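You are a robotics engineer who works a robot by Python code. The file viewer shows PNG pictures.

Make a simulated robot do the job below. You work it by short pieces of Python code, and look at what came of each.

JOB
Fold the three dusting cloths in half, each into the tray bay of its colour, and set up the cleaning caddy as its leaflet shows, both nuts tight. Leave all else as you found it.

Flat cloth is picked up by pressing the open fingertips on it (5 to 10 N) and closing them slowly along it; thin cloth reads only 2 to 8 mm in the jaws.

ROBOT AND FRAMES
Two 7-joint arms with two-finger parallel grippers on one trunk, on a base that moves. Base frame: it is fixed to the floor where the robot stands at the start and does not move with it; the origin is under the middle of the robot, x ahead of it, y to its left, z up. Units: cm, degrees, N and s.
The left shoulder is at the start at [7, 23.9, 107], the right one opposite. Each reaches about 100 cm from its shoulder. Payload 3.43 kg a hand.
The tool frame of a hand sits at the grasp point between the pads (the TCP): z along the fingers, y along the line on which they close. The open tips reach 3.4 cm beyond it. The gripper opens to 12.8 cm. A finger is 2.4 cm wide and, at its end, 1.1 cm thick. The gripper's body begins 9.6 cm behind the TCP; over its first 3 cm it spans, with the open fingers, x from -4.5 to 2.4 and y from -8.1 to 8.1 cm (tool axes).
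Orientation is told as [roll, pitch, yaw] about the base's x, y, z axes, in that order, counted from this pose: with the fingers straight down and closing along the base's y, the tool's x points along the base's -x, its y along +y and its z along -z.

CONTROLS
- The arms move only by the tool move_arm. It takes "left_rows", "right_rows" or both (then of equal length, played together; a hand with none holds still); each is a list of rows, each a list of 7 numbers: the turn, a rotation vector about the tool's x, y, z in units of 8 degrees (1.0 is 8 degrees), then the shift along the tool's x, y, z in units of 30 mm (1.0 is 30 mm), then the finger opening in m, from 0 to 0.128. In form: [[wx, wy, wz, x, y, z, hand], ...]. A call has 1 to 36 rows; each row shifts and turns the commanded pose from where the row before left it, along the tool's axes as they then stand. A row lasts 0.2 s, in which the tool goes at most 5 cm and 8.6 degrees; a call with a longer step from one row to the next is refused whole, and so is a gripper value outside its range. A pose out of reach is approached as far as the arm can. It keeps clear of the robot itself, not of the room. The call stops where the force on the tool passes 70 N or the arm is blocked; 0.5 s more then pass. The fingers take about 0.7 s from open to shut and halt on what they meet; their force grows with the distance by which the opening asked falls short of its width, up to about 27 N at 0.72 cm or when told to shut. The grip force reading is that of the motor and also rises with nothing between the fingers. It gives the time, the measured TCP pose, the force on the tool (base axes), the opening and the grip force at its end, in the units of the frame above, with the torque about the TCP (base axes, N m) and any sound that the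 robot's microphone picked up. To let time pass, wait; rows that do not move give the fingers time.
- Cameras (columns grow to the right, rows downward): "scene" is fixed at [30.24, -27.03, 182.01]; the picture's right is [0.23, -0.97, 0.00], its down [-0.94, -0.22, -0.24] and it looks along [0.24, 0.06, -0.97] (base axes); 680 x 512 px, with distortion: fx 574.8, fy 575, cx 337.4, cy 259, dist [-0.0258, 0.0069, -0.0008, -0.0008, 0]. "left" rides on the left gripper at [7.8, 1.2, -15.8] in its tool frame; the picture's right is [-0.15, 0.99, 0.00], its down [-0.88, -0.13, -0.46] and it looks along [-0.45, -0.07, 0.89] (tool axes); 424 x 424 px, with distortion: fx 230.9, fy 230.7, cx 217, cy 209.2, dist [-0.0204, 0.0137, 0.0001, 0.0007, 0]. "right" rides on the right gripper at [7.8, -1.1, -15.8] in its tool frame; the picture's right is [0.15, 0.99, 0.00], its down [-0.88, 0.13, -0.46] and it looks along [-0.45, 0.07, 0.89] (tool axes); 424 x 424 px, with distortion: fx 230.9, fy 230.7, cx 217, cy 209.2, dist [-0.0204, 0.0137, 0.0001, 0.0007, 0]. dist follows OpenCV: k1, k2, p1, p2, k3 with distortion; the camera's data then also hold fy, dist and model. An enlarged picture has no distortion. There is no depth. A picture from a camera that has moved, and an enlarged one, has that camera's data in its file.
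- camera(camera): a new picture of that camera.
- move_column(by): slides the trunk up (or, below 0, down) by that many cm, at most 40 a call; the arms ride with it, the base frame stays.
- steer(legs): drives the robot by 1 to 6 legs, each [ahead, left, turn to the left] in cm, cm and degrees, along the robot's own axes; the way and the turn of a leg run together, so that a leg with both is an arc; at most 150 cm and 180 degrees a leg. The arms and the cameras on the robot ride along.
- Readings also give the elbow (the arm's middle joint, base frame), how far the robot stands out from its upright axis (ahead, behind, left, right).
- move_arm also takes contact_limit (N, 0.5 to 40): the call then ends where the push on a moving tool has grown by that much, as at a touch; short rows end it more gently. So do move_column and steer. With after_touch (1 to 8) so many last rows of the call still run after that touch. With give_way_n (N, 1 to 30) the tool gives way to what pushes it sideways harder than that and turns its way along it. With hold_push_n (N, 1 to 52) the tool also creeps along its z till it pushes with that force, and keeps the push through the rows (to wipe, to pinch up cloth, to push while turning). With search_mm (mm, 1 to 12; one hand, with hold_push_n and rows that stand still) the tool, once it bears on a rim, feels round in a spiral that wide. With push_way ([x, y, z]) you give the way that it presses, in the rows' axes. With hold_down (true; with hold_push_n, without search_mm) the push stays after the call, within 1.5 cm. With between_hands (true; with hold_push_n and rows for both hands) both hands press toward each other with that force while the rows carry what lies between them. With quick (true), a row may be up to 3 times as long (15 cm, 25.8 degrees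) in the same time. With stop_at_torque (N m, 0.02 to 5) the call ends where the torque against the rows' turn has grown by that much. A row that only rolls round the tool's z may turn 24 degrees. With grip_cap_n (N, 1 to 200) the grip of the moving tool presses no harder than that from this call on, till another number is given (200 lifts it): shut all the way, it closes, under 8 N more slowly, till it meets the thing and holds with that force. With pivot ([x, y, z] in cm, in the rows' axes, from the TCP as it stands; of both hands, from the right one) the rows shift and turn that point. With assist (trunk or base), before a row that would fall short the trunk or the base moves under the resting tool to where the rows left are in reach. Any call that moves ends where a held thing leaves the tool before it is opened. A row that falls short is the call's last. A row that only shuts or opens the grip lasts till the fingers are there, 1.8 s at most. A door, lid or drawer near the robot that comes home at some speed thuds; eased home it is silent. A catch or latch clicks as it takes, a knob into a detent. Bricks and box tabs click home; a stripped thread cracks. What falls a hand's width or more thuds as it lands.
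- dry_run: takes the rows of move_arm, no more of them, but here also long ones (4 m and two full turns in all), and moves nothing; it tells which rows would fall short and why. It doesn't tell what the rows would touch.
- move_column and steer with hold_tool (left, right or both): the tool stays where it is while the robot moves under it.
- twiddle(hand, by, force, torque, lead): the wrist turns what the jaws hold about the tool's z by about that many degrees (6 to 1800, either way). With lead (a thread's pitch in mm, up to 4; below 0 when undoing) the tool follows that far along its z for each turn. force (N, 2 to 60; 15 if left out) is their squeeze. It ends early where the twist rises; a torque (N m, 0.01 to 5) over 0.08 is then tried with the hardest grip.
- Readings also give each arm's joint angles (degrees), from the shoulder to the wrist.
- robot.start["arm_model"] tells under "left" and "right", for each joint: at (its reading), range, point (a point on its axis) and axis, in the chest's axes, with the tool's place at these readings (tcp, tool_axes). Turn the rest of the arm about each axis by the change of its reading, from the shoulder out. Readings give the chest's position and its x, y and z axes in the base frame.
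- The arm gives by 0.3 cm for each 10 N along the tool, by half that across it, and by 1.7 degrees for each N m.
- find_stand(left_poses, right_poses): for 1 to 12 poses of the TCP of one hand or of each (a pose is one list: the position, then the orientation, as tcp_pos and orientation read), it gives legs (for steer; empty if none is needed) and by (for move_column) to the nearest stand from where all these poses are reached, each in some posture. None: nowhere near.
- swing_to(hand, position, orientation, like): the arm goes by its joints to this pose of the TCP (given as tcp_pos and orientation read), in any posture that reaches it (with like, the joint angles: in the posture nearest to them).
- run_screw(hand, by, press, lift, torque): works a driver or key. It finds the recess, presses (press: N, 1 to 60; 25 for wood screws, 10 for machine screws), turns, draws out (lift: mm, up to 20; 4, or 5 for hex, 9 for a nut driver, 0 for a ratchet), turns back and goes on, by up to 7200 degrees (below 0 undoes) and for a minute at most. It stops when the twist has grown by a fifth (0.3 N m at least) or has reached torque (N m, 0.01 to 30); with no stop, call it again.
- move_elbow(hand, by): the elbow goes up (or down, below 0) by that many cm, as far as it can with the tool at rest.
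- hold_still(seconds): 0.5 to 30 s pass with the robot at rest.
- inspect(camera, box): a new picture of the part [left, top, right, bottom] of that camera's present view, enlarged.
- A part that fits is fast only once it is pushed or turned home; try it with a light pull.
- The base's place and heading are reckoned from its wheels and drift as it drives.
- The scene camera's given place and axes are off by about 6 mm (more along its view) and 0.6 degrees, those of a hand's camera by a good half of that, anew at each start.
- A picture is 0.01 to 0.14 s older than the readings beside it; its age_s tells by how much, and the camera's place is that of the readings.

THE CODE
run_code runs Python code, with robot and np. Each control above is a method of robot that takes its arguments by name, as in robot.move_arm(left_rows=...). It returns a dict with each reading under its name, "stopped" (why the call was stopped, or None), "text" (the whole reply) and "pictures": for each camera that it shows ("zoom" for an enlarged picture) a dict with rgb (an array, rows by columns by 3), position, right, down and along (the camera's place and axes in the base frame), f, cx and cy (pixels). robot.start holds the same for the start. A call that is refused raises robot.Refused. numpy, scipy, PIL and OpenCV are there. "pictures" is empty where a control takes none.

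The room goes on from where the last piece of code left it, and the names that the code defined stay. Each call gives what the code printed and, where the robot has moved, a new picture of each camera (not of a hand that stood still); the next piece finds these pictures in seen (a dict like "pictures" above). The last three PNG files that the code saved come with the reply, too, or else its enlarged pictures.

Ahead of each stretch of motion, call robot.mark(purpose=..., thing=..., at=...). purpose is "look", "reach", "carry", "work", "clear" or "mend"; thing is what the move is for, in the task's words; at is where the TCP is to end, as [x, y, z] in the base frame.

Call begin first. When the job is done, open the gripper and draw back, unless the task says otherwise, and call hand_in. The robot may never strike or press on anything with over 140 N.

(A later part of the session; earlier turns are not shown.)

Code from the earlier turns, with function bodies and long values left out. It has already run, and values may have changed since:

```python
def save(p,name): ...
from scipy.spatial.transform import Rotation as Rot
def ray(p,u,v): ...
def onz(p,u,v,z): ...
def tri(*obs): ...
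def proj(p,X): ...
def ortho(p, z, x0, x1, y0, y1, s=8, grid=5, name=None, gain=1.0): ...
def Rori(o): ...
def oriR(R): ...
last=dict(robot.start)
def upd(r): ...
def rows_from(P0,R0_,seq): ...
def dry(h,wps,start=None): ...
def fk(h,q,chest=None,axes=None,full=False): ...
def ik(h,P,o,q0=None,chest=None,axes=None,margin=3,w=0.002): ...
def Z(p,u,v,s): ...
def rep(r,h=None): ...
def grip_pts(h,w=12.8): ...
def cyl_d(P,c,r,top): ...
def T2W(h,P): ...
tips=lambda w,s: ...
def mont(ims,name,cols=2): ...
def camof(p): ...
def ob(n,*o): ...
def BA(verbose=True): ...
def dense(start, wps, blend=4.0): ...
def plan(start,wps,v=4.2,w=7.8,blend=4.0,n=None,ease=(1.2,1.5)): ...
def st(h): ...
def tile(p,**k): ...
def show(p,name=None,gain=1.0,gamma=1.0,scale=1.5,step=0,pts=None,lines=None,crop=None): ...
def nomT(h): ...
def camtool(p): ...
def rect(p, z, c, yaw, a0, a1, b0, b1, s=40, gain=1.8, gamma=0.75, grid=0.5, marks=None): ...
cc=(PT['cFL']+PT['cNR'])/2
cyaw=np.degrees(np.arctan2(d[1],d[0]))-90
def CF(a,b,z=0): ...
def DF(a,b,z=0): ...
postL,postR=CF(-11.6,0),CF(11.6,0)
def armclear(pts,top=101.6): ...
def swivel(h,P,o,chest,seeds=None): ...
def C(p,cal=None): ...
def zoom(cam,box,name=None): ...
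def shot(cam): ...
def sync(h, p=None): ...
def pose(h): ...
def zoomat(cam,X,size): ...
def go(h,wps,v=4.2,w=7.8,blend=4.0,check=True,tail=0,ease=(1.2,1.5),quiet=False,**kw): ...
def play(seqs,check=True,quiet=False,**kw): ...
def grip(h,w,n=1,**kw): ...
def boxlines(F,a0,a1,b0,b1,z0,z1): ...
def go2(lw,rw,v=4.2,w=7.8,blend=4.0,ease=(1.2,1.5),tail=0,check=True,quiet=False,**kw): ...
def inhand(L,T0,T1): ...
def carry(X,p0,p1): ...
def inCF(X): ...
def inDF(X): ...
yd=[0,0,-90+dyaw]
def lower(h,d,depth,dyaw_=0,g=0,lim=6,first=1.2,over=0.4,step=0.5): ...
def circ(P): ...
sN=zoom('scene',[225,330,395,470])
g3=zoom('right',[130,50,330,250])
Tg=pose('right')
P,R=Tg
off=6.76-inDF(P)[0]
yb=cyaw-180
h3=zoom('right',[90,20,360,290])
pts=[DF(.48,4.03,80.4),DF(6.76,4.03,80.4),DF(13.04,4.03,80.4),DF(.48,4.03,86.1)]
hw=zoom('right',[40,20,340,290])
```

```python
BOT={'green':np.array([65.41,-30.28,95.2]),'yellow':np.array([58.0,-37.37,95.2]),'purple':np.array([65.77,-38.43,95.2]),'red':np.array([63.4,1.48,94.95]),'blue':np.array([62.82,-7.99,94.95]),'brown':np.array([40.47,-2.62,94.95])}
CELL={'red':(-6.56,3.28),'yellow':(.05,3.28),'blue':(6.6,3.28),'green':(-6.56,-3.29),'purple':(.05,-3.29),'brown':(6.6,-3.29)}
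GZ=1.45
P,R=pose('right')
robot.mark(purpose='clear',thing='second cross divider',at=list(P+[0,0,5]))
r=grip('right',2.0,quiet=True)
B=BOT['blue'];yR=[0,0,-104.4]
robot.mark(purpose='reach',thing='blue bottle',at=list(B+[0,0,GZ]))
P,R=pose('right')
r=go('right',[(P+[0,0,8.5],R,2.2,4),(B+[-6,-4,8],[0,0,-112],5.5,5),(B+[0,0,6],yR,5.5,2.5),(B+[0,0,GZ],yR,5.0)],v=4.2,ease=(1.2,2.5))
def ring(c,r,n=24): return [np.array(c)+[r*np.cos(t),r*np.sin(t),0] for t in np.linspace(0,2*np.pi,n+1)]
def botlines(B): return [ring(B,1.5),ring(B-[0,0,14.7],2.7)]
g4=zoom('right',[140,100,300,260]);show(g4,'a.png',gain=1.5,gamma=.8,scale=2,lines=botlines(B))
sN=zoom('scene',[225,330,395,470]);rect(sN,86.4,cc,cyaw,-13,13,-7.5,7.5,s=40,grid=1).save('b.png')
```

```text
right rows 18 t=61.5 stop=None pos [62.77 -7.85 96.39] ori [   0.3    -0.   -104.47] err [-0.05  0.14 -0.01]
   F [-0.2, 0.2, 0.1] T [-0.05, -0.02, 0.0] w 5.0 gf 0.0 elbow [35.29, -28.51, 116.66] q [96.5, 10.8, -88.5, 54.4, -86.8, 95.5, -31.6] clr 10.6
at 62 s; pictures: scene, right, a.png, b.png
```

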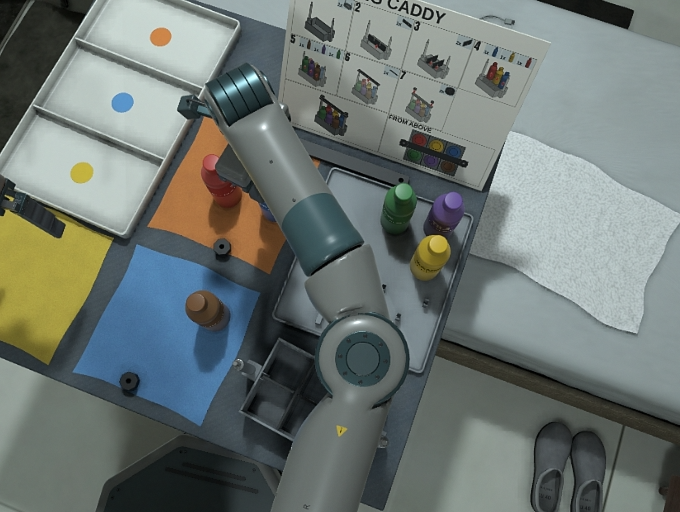

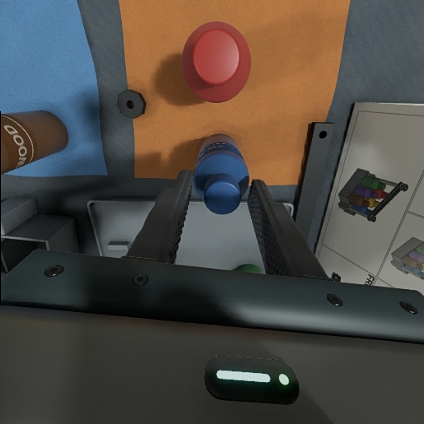

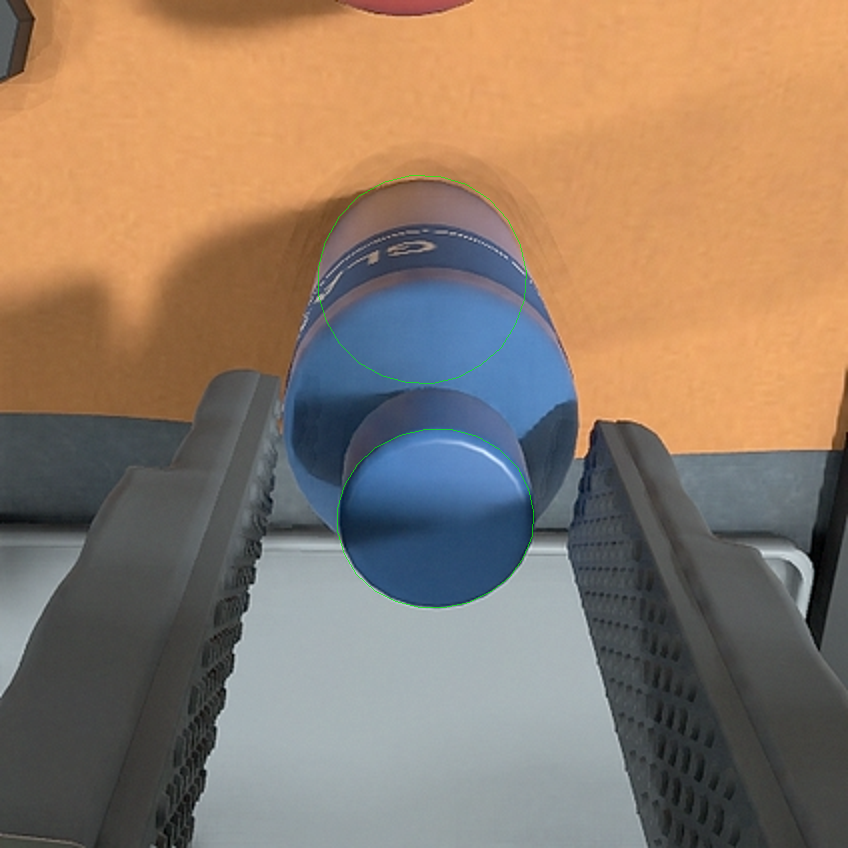

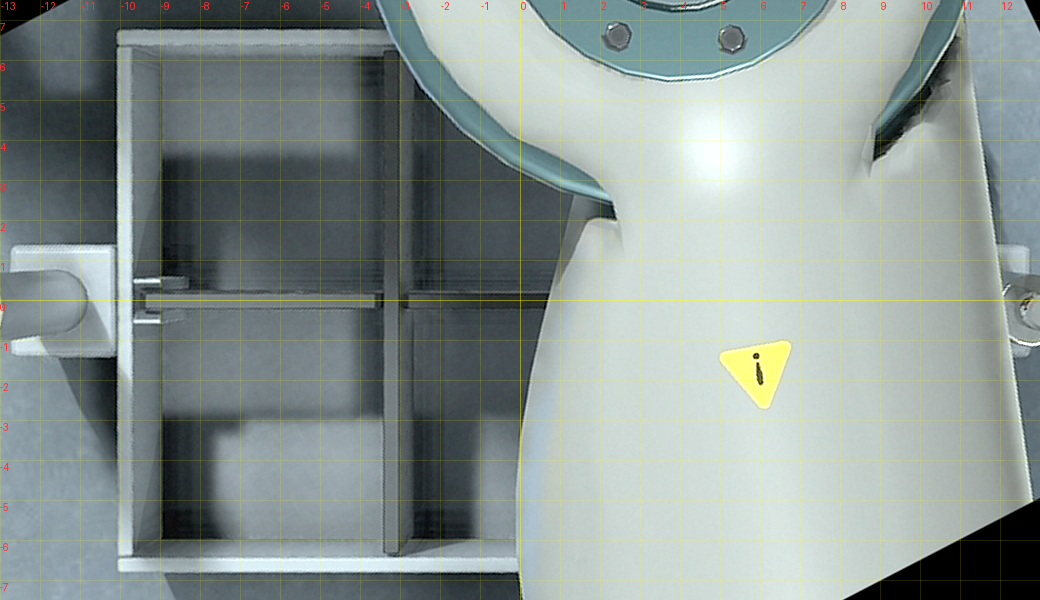

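```python
rBar=zoom('right',[260,100,424,270]);rNut=zoom('right',[95,70,165,140])
def carry_bottle(h,name,mids,yaw,zclear=87.6):
    r=grip(h,0.0,quiet=True);print('grip',last[h+'_grip_width'],last[h+'_grasp_force'])
    assert 2.5<last[h+'_grip_width']<3.2
    P,R=pose(h);B=BOT[name]
    foot=R.T@(B-[0,0,14.8]-P);cap=R.T@(B-P);foot[1]-=cap[1]*0.8
    Rt=Rot.from_euler('z',yaw-oriR(R)[2],degrees=True).as_matrix()@R
    tgt=CF(*CELL[name],zclear)-Rt@foot
    robot.mark(purpose='carry',thing=name+' bottle',at=list(tgt-[0,0,zclear-80.65]))
    return P,R,Rt,tgt,foot
P,R,Rt,tgt,foot=carry_bottle('right','blue',None,-104.4)
r=go('right',[(P+[0,0,6],R,0,4),(tgt+[6,2,2.0],Rt,0,4),(tgt+[0,0,1.5],Rt,0,1),(tgt,Rt,0)],v=3.8,ease=(1.5,2.5))
def cellchk(h,name,foot,fn='a.png'):
    P,R=pose(h);F=P+R@foot;print('foot in caddy frame',inCF(F),'cell',CELL[name])
    p=zoomat(h,F,170)
    L=boxlines(CF,-9.7,9.7,-6.42,6.38,86.4,86.4)[:1]+[[CF(-9.5,b,86.35),CF(9.5,b,86.35)] for b in(-.18,.18)]+[[CF(a,-6.3,86.35),CF(a,6.3,86.35)] for a in(-3.42,-3.06,3.17,3.53)]
    show(p,fn,gain=1.8,gamma=.75,scale=2,lines=L+[ring(F,2.7)]);return F
F=cellchk('right','blue',foot)
```

```text
grip 2.91 27.0
right rows 14 t=66.6 stop=None pos [ 31.44 -30.63 103.91] ori [   0.18   -0.09 -104.52] err [ 0.03 -0.06  0.08]
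   F [0.5, 0.0, -2.4] T [0.03, 0.02, -0.01] w 2.91 gf 27.1 elbow [15.76, -59.59, 119.65] q [108.2, 60.5, -84.0, 126.0, -70.0, 102.0, -7.3] clr 19.8
foot in caddy frame [ 6.63  3.32 87.68] cell (6.6, 3.28)
at 67 s; pictures: scene, right, a.png
```

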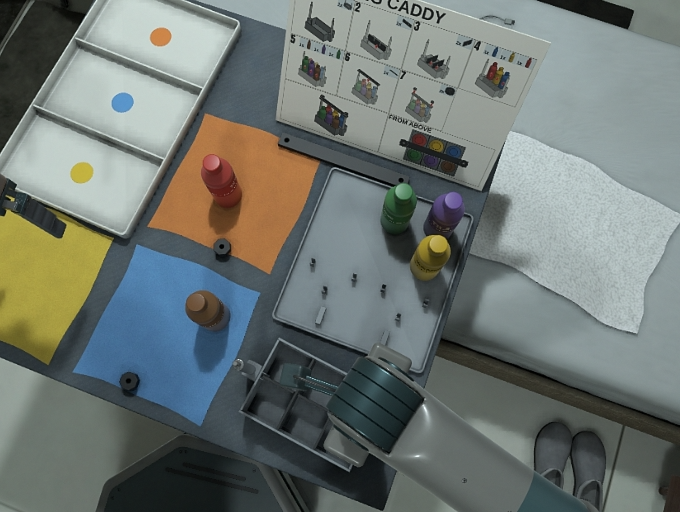

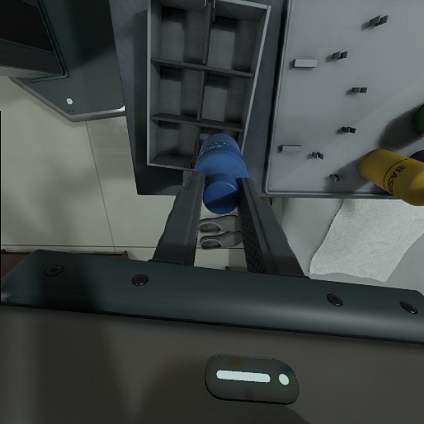

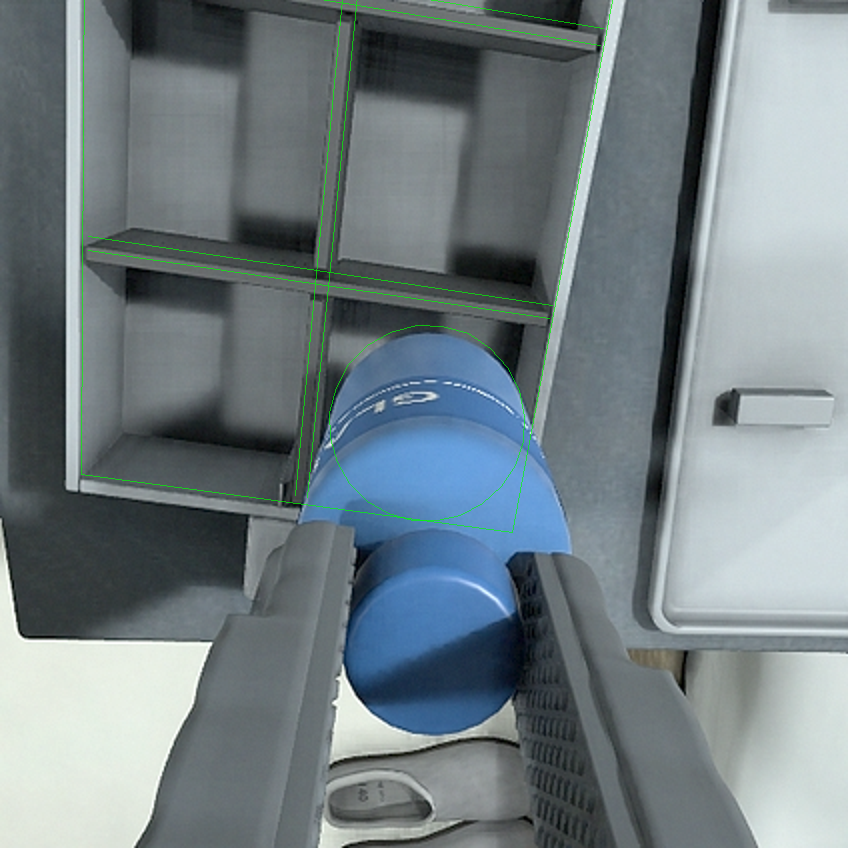

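```python
def seat(h,name,F,da=0,db=0):
    c=inCF(F);d=CF(CELL[name][0]-c[0]+da,CELL[name][1]-c[1]+db)-CF(0,0)
    z0=pose(h)[0][2]
    r=lower(h,d,F[2]-80.65,lim=6,first=0.9,over=.5)
    assert abs(z0-pose(h)[0][2]-(F[2]-80.65))<0.4,'not seated'
    P,R=pose(h);robot.mark(purpose='clear',thing=name+' bottle',at=list(P+[0,0,4]))
    grip(h,4.6,quiet=True)
seat('right','blue',F,da=-.08)
B=BOT['yellow']
robot.mark(purpose='reach',thing='yellow bottle',at=list(B+[0,0,GZ]))
P,R=pose('right')
r=go('right',[(P+[0,0,5.5],R,4.6,2.5),(B+[0,0,6.5],yR,5.0,3),(B+[0,0,GZ],yR,4.8)],v=4.0,ease=(1.2,2.5))
g4=zoom('right',[140,100,300,260]);show(g4,'a.png',gain=1.5,gamma=.8,scale=2,lines=botlines(B))
```

```text
right rows 21 t=71.3 stop=stopped in row 21 (right hand): the force on the tool changed by as much as was asked; the commanded pose now lies on the row's line, as far along as the tool got pos [ 31.42 -30.45  97.09] ori [   0.21   -0.08 -104.51] err [-0.01  0.06  0.59]
   F [-0.1, 0.2, -2.7] T [0.0, 0.01, -0.03] w 2.91 gf 27.4 elbow [15.32, -60.37, 116.74] q [101.9, 62.0, -87.7, 129.9, -77.9, 96.2, -6.8] clr 14.2
   {'stopped in row 21 (right hand)': "the force on the tool changed by as much as was asked; the commanded pose now lies on the row's line, as far along as the tool got"}
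went down 6.8177554340777675 of 7.027876697933323
right rows 11 t=74.7 stop=None pos [ 58.05 -37.22  96.55] ori [  -0.1    -0.09 -104.47] err [ 0.05  0.15 -0.1 ]
   F [0.1, -1.4, 0.2] T [-0.04, 0.01, 0.01] w 4.83 gf 0.1 elbow [26.57, -50.45, 116.42] q [97.5, 42.4, -89.6, 71.1, -86.7, 96.9, -46.6] clr 13.2
at 75 s; pictures: scene, right, a.png
```

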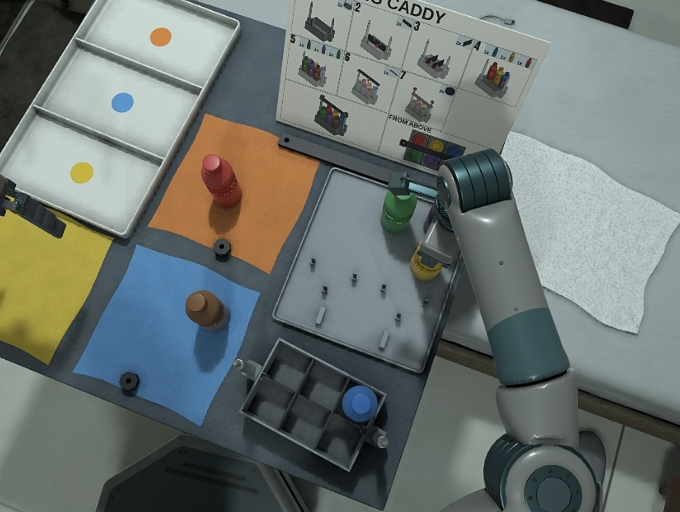

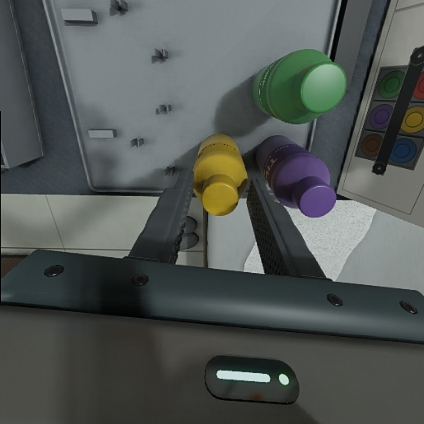

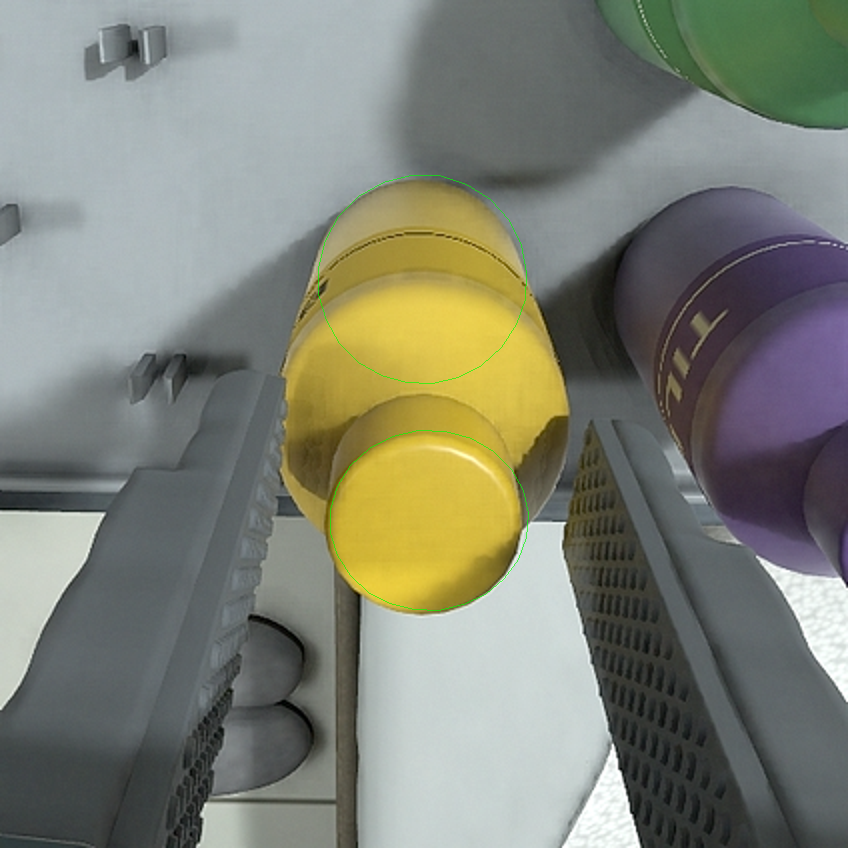

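```python
P,R,Rt,tgt,foot=carry_bottle('right','yellow',None,-104.4)
Br=BOT['red'];yL=[0,0,60]
r=go2([(Br+[-2,3,7],[0,0,55],5.5,3),(Br+[0,0,5],yL,5.2,2),(Br+[0,0,GZ],yL,5.0)],[(P+[0,0,6],R,0,4),(tgt+[8,-1.5,2.0],Rt,0,4),(tgt+[0,0,1.5],Rt,0,1),(tgt,Rt,0)],v=3.6,ease=(1.5,2.5))
F=cellchk('right','yellow',foot)
g5=zoom('left',[140,100,300,260]);show(g5,'b.png',gain=1.2,gamma=.8,scale=2,lines=botlines(Br))
```

```text
grip 2.93 26.5
left rows 12 t=78.9 stop=None pos [63.26  1.62 96.45] ori [ 0.09  0.03 59.89] err [-0.14  0.14  0.05]
   F [-0.4, 0.9, -0.3] T [0.02, 0.01, 0.0] w 5.02 gf 0.1 elbow [35.88, 22.35, 117.64] q [97.6, 2.1, -91.5, 44.7, -83.9, 94.4, -77.4] clr 30.1
right rows 12 t=78.9 stop=None pos [ 32.92 -24.37 103.73] ori [  -0.14   -0.08 -103.94] err [-0.16 -0.13 -0.18]
   F [0.3, 0.6, -2.1] T [0.0, 0.01, 0.01] w 2.91 gf 27.1 elbow [21.11, -55.27, 120.93] q [107.3, 51.2, -84.0, 124.5, -70.0, 99.7, -0.5] clr 18.9
foot in caddy frame [ 0.2   3.16 87.42] cell (0.05, 3.28)
at 79 s; pictures: scene, right, left, a.png, b.png
```

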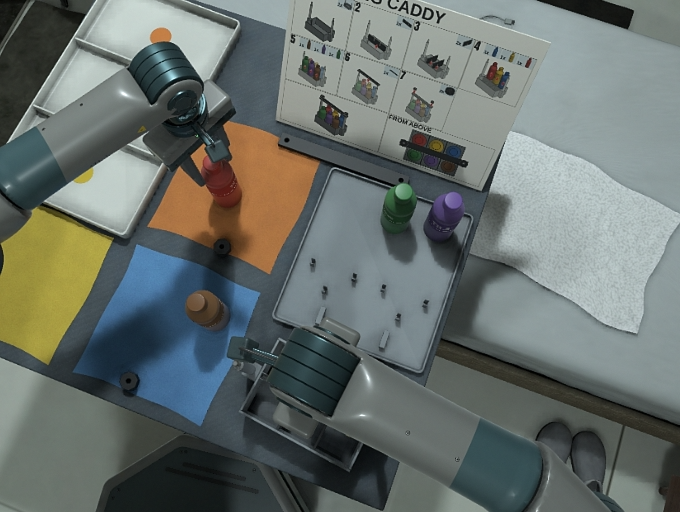

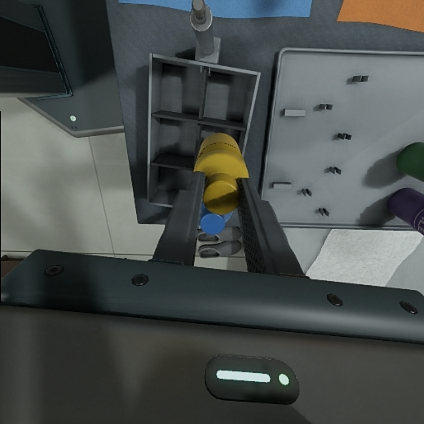

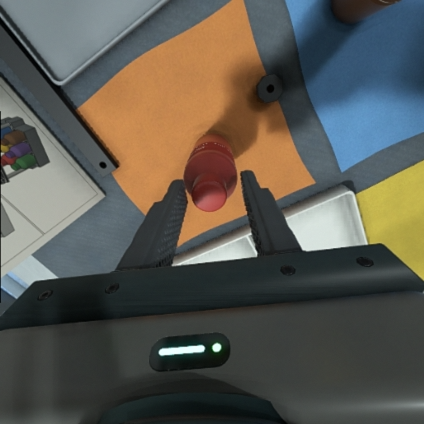

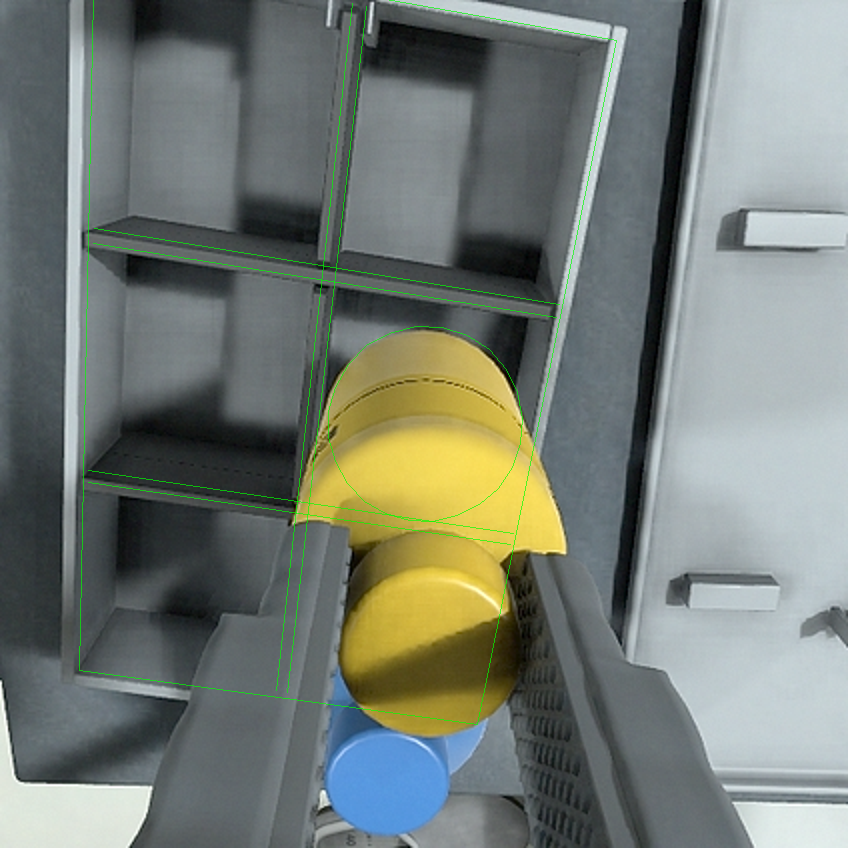

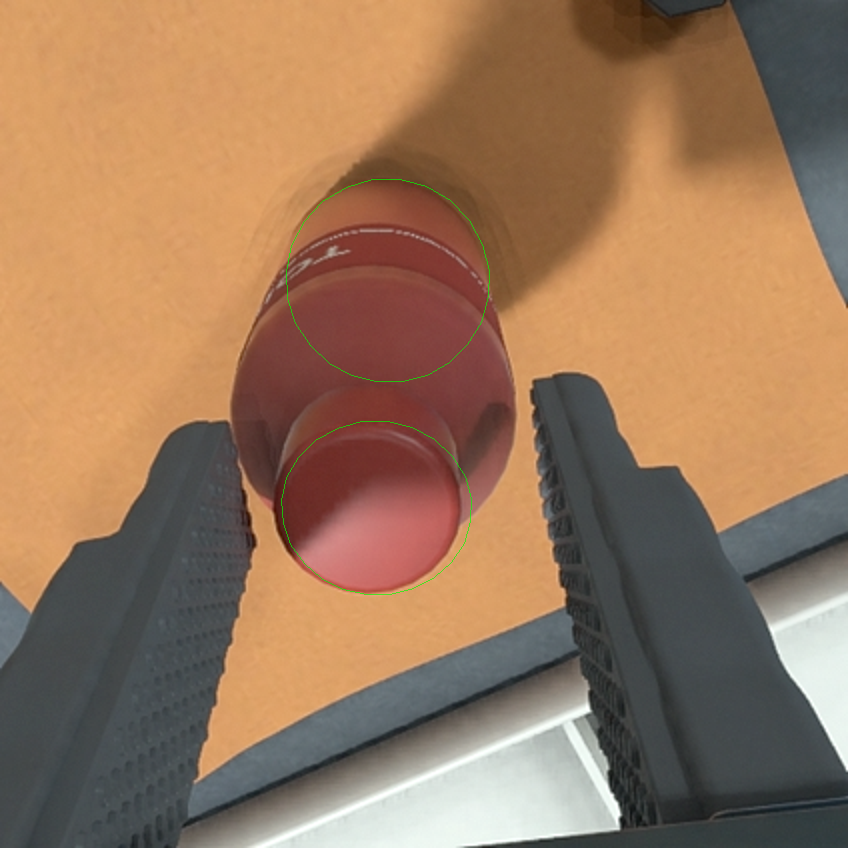

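```python
lNut=zoom('left',[235,55,305,125]);lBar=zoom('left',[0,30,170,200])
seat('right','yellow',F,da=-.05,db=-.08)
P,R,Rt,tgt,footL=carry_bottle('left','red',None,70)
Pr,Rr=pose('right');B=BOT['purple']
a=plan(st('left'),[(P+[0,0,8],R,0,4),(tgt+[12,3,2.0],Rt,0,5),(tgt+[0,0,1.5],Rt,0,1),(tgt,Rt,0)],v=3.6,ease=(2.5,2.5))
b=plan(st('right'),[(Pr+[0,0,5.5],Rr,4.6,2.5),(Pr+[14,-9,6.5],Rr,4.8,5),(B+[0,0,6.5],yR,5.0,3),(B+[0,0,GZ],yR,4.8)],v=4.4,ease=(1,2.5))
n=max(len(a)+2,len(b));a=[(P,R,0)]*(n-len(a))+a;b=b+[b[-1]]*(n-len(b))
print([round(float(np.linalg.norm(x[0]-y[0])),1) for x,y in zip(a,b)])
r=play({'left':a,'right':b})
F=cellchk('left','red',footL)
g4=zoom('right',[140,100,300,260]);show(g4,'b.png',gain=1.5,gamma=.8,scale=2,lines=botlines(B))
```

```text
right rows 20 t=83.5 stop=stopped in row 20 (right hand): the force on the tool changed by as much as was asked; the commanded pose now lies on the row's line, as far along as the tool got pos [ 33.11 -24.17  97.02] ori [  -0.05   -0.09 -103.96] err [0.1  0.02 0.44]
   F [-0.8, -0.2, -2.5] T [0.03, 0.01, 0.02] w 2.91 gf 27.1 elbow [21.3, -55.66, 117.44] q [101.0, 52.1, -87.3, 127.9, -77.9, 94.8, 0.5] clr 13.9
   {'stopped in row 20 (right hand)': "the force on the tool changed by as much as was asked; the commanded pose now lies on the row's line, as far along as the tool got"}
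went down 6.714324178769175 of 6.772884928438401
grip 2.92 27.1
[39.8, 39.7, 38.8, 38.3, 37.8, 35.4, 32.7, 31.2, 31.1, 32.1, 32.0, 32.4, 33.6, 35.4, 37.3, 38.2, 38.0]
left rows 17 t=89.9 stop=None pos [ 34.72 -17.97 103.84] ori [-0.04 -0.13 70.19] err [ 0.05 -0.16 -0.17]
   F [-0.4, 0.6, -2.5] T [0.0, 0.01, 0.01] w 2.92 gf 26.9 elbow [33.47, 16.14, 124.45] q [106.8, -6.3, -84.6, 87.0, -73.8, 94.3, -15.2] clr 21.1
right rows 17 t=89.9 stop=None pos [ 65.81 -38.64  96.77] ori [   0.      0.22 -104.51] err [ 0.04 -0.21  0.12]
   F [0.0, -0.2, -0.3] T [-0.04, -0.03, -0.01] w 4.83 gf 0.1 elbow [31.56, -42.16, 116.41] q [96.6, 29.6, -88.5, 41.6, -89.7, 97.2, -63.4] clr 9.6
foot in caddy frame [-6.46  3.47 87.43] cell (-6.56, 3.28)
at 90 s; pictures: scene, right, left, a.png, b.png
```

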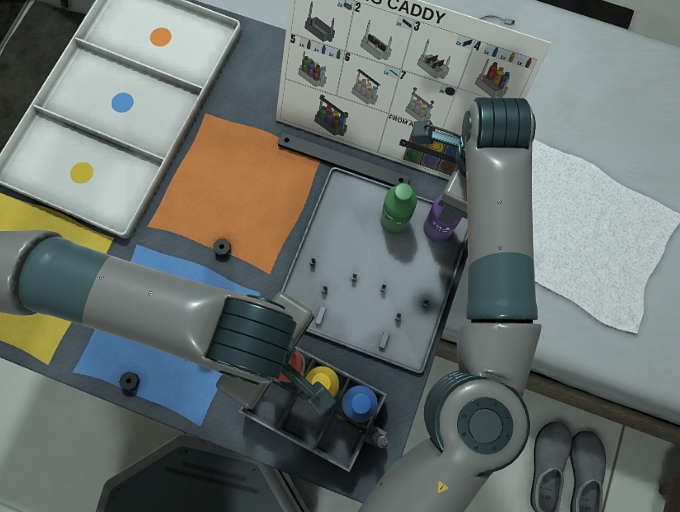

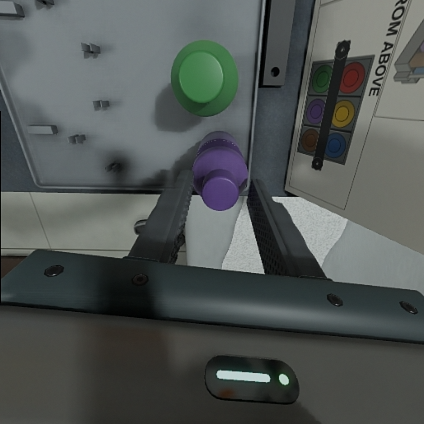

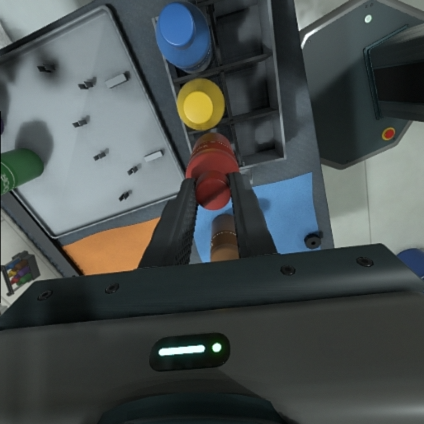

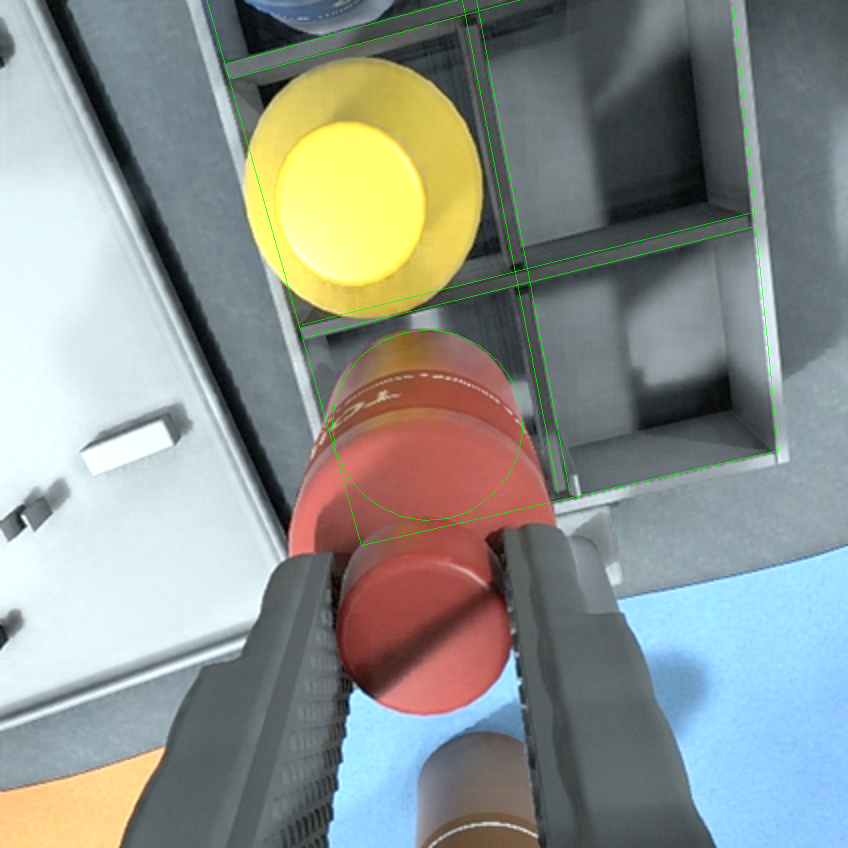

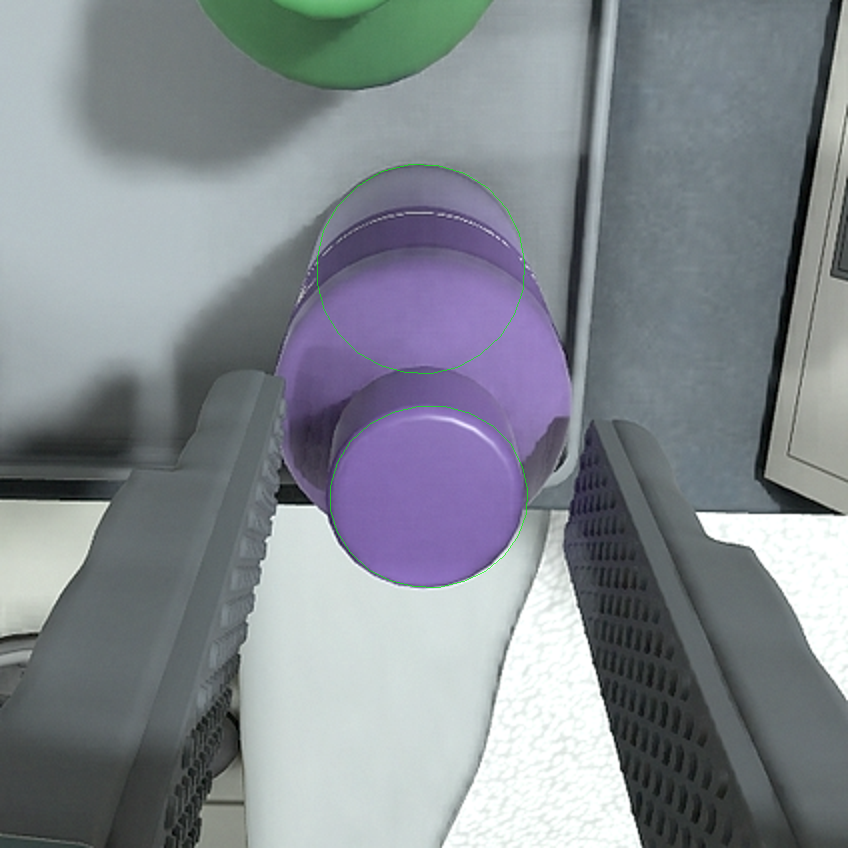

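```python
rBar2=zoom('right',[225,0,345,120])
sOr=zoom('scene',[135,100,345,285]);sBar=zoom('scene',[268,110,418,200])
seat('left','red',F,da=0,db=.05)
Pl,Rl=pose('left')
P,R,Rt,tgt,foot=carry_bottle('right','purple',None,-104.4)
a=plan(st('left'),[(Pl+[0,0,7],Rl,4.6,3),(Pl+[1,14,7.5],Rl,5,5),([33,22,102],[0,0,20],5.5)],v=4.4,ease=(1,2.5))
b=plan(st('right'),[(P+[0,0,5],R,0,3),(tgt+[19,-7,9.5],Rt,0,6),(tgt+[0,0,10],Rt,0,1.5),(tgt,Rt,0)],v=3.8,ease=(2,2.5))
b=[(P,R,0)]+b;n=max(len(a),len(b));a=a+[a[-1]]*(n-len(a))
print([round(float(np.linalg.norm(x[0]-y[0])),1) for x,y in zip(a,b)])
r=play({'left':a,'right':b})
F=cellchk('right','purple',foot)
```

```text
left rows 20 t=94.5 stop=stopped in row 20 (left hand): the force on the tool changed by as much as was asked; the commanded pose now lies on the row's line, as far along as the tool got pos [ 34.62 -17.71  97.27] ori [-0.07 -0.23 70.16] err [0.   0.12 0.59]
   F [0.4, -0.1, -2.2] T [0.02, 0.02, 0.02] w 2.91 gf 27.0 elbow [34.38, 16.34, 120.59] q [101.8, -5.8, -88.8, 90.8, -78.7, 90.0, -13.3] clr 14.9
   {'stopped in row 20 (left hand)': "the force on the tool changed by as much as was asked; the commanded pose now lies on the row's line, as far along as the tool got"}
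went down 6.574644789003372 of 6.7805345991115615
grip 2.86 26.9
[37.7, 38.4, 40.2, 40.4, 40.5, 41.1, 42.2, 43.7, 45.4, 47.4, 49.2, 49.9, 49.2, 48.0, 47.1, 46.2, 45.7, 45.5, 45.4]
left rows 19 t=100.8 stop=None pos [ 32.84  21.97 101.73] ori [-0.3   0.34 19.89] err [-0.16 -0.03 -0.27]
   F [0.2, 0.4, 0.6] T [0.02, 0.01, 0.03] w 5.51 gf 0.2 elbow [23.45, 53.71, 116.6] q [97.4, 48.2, -74.9, 125.8, -73.6, 103.1, -79.9] clr 36.9
right rows 19 t=100.8 stop=None pos [ 26.75 -22.83 103.7 ] ori [  -0.15    0.19 -104.5 ] err [ 0.13  0.12 -0.19]
   F [-1.2, 0.4, -2.9] T [0.0, -0.02, -0.04] w 2.93 gf 26.8 elbow [18.14, -55.8, 126.35] q [120.5, 51.9, -96.5, 134.6, -64.4, 89.4, 6.0] clr 21.6
foot in caddy frame [-0.06 -3.19 87.41] cell (0.05, -3.29)
at 101 s; pictures: scene, right, left, a.png
```

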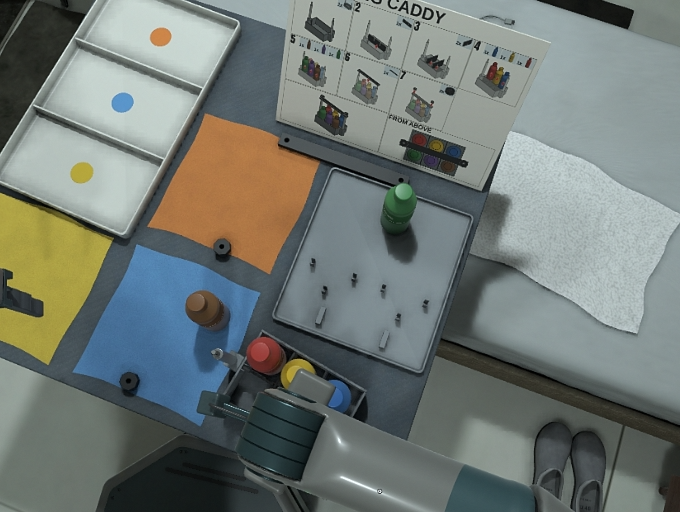

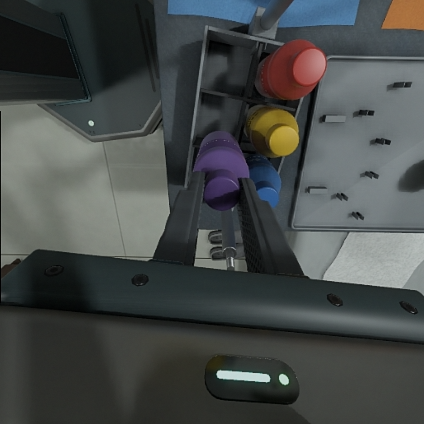

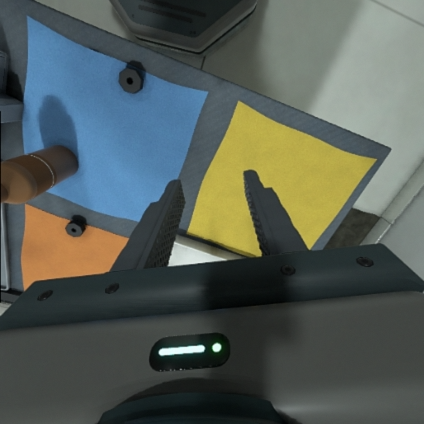

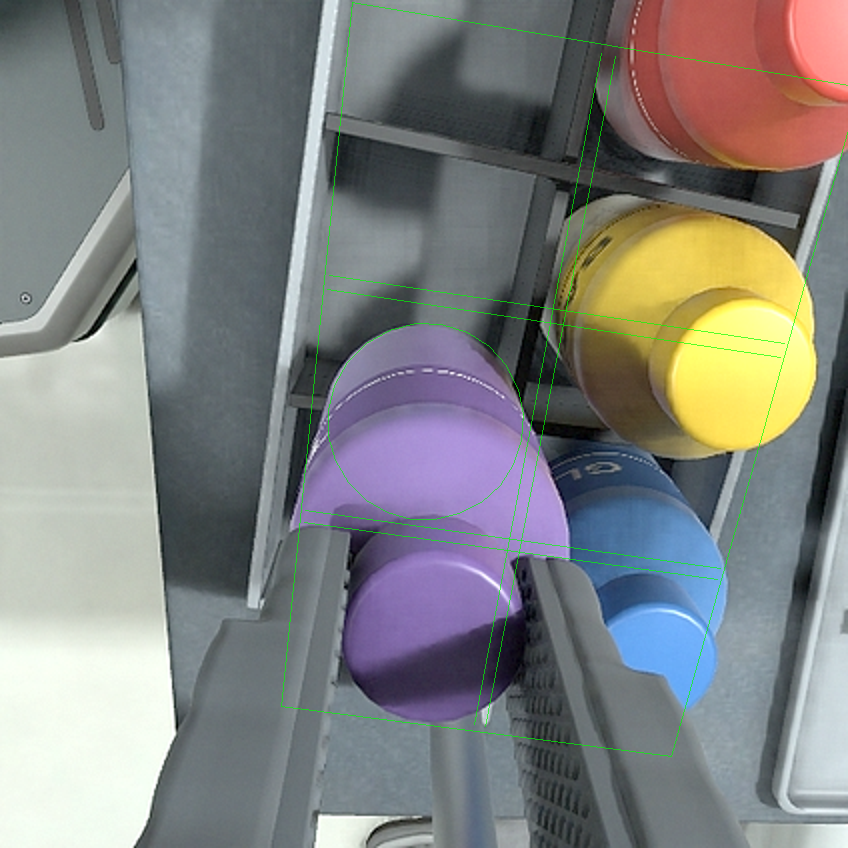

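```python
print(r['text'][-600:])
print('left path near post',min(cyl_d(grip_pts('left',g)@R_.T+p_,postL,.4,101.55) for p_,R_,g in a))
sM=zoom('scene',[190,315,380,458]);show(sM,'a.png',gain=1.5,gamma=.8,scale=1.5,step=50)
rM=zoom('right',[150,0,370,220]);show(rM,'b.png',gain=1.5,gamma=.8,scale=2)
lM=zoom('left',[0,0,220,220]);show(lM,'c.png',gain=1.5,gamma=.8,scale=2)
```

```text
2, -104.5]
right_ft_force: [-1.2, 0.4, -2.9]
right_torque: [0.0, -0.02, -0.04]
right_grip_width: 2.93
right_grasp_force: 26.8
right_joint angles: [120.5, 51.9, -96.5, 134.6, -64.4, 89.4, 6.0]
right_elbow: [18.14, -55.8, 126.35]
left joints allow a turn about the tool's z of: [90.0, -260.0]
right joints allow a turn about the tool's z of: [180.0, -190.0]
trunk travel left (down, up): [-59.9, 34.1]
robot x, y, heading: [-13.85, 0.13, 0.2]
stands out: [51.4, 29.9, 61.4, 63.0]
chest position: [-13.4, 0.02, 111.86]
chest axes: [[1.0, 0.0003, -0.0037], [-0.0003, 1.0, 0.0003], [0.0037, -0.0003, 1.0]]
left path near post 0.6863724956965228
at 101 s; pictures: a.png, b.png, c.png
```

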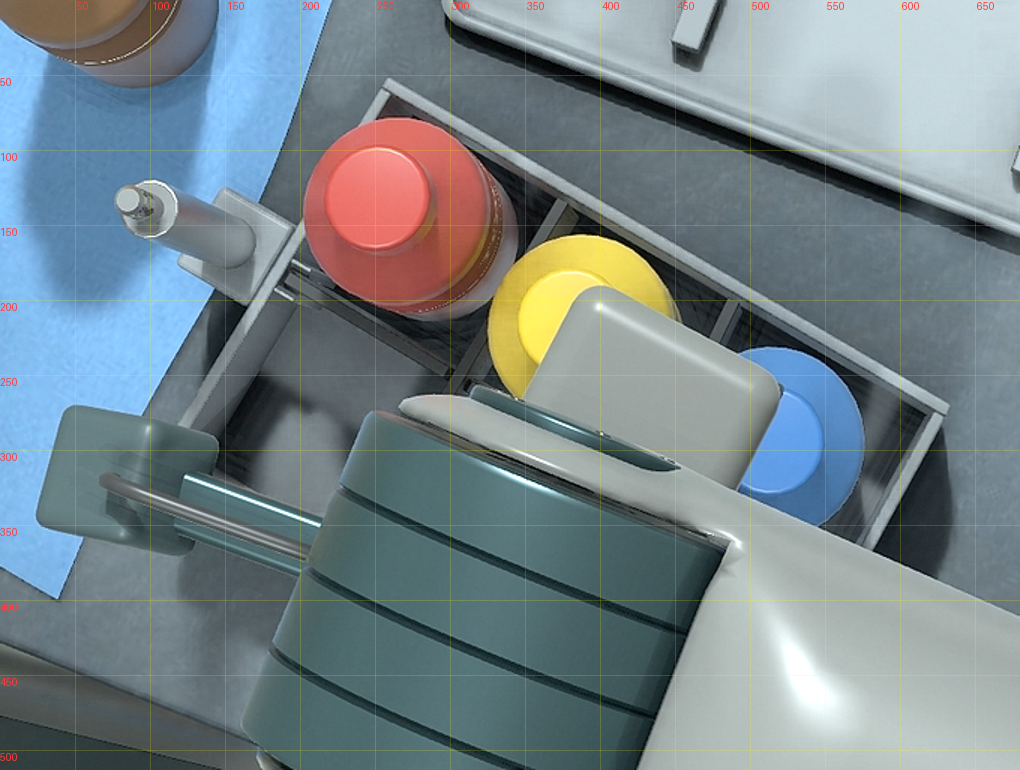

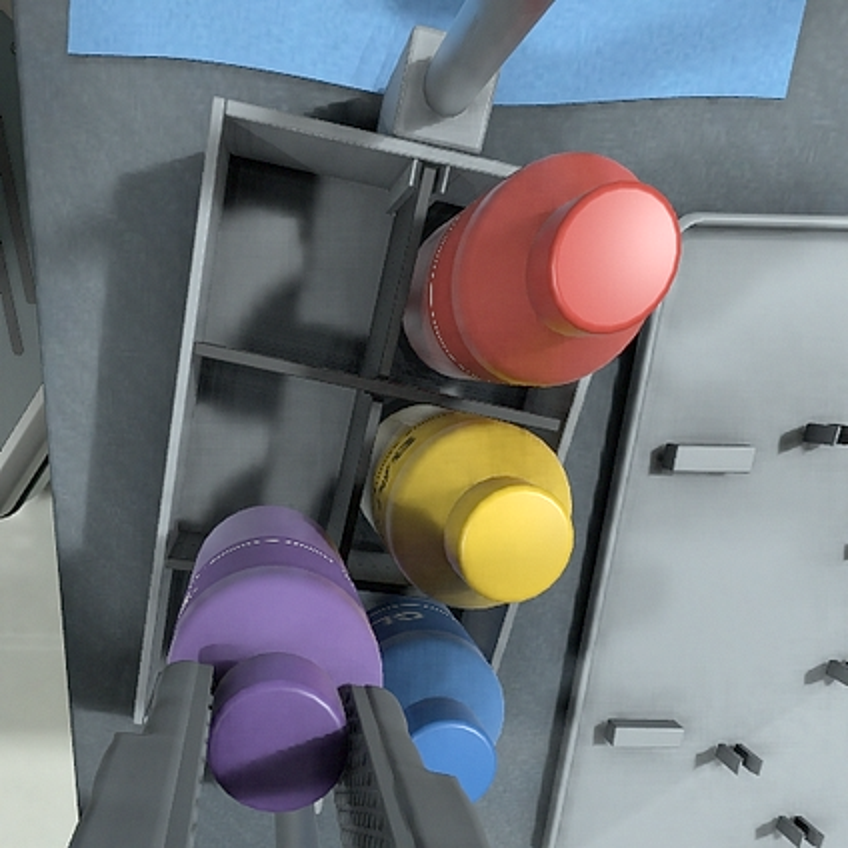

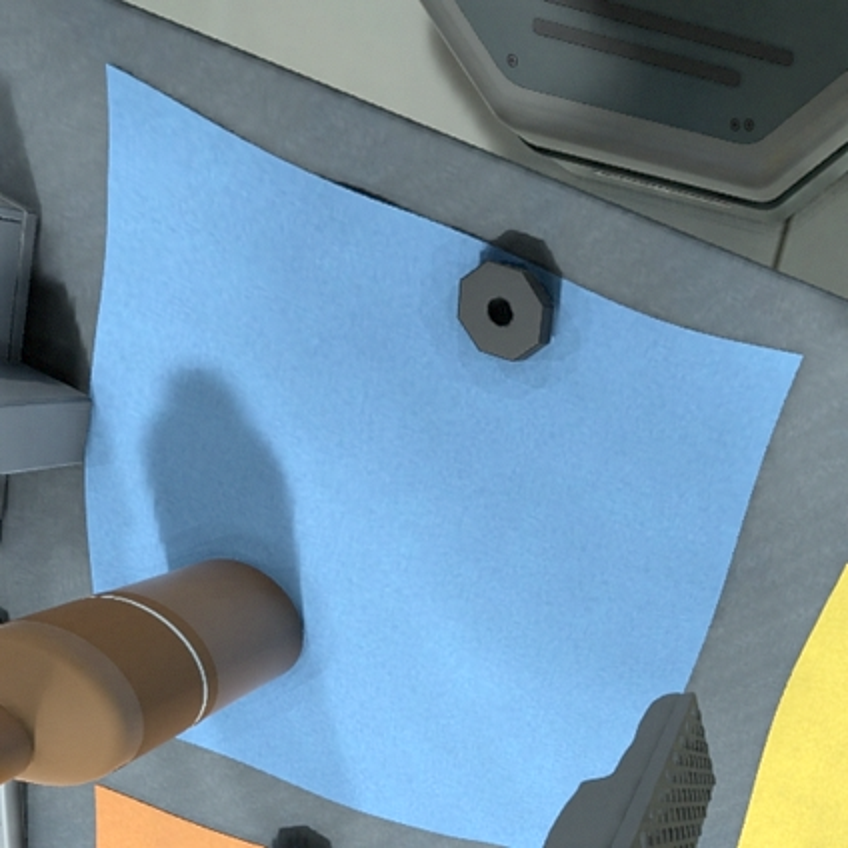

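```python
cc_old,cyaw_old=cc.copy(),cyaw
FL=onz(C(sM),*Z(0,387,78,1.5)[1:],86.4);FR=onz(C(sM),*Z(0,950,408,1.5)[1:],86.4)
d=FL-FR;cyaw=np.degrees(np.arctan2(d[1],d[0]))-90;eb=np.array([np.cos(np.radians(cyaw)),np.sin(np.radians(cyaw)),0]);cc=(FL+FR)/2-eb*6.76
print(cc,cyaw,np.linalg.norm(d),cc-cc_old)
rect(sM,86.4,cc,cyaw,-13,13,-7.5,7.5,s=40,grid=1).save('a.png')
rect(rM,86.4,cc,cyaw,-13,13,-7.5,7.5,s=40,grid=1).save('b.png')
```

```text
[ 30.13 -19.99  86.4 ] -16.958372498528476 20.158198401535678 [0.26 3.48 0.02]
at 101 s; pictures: a.png, b.png
```

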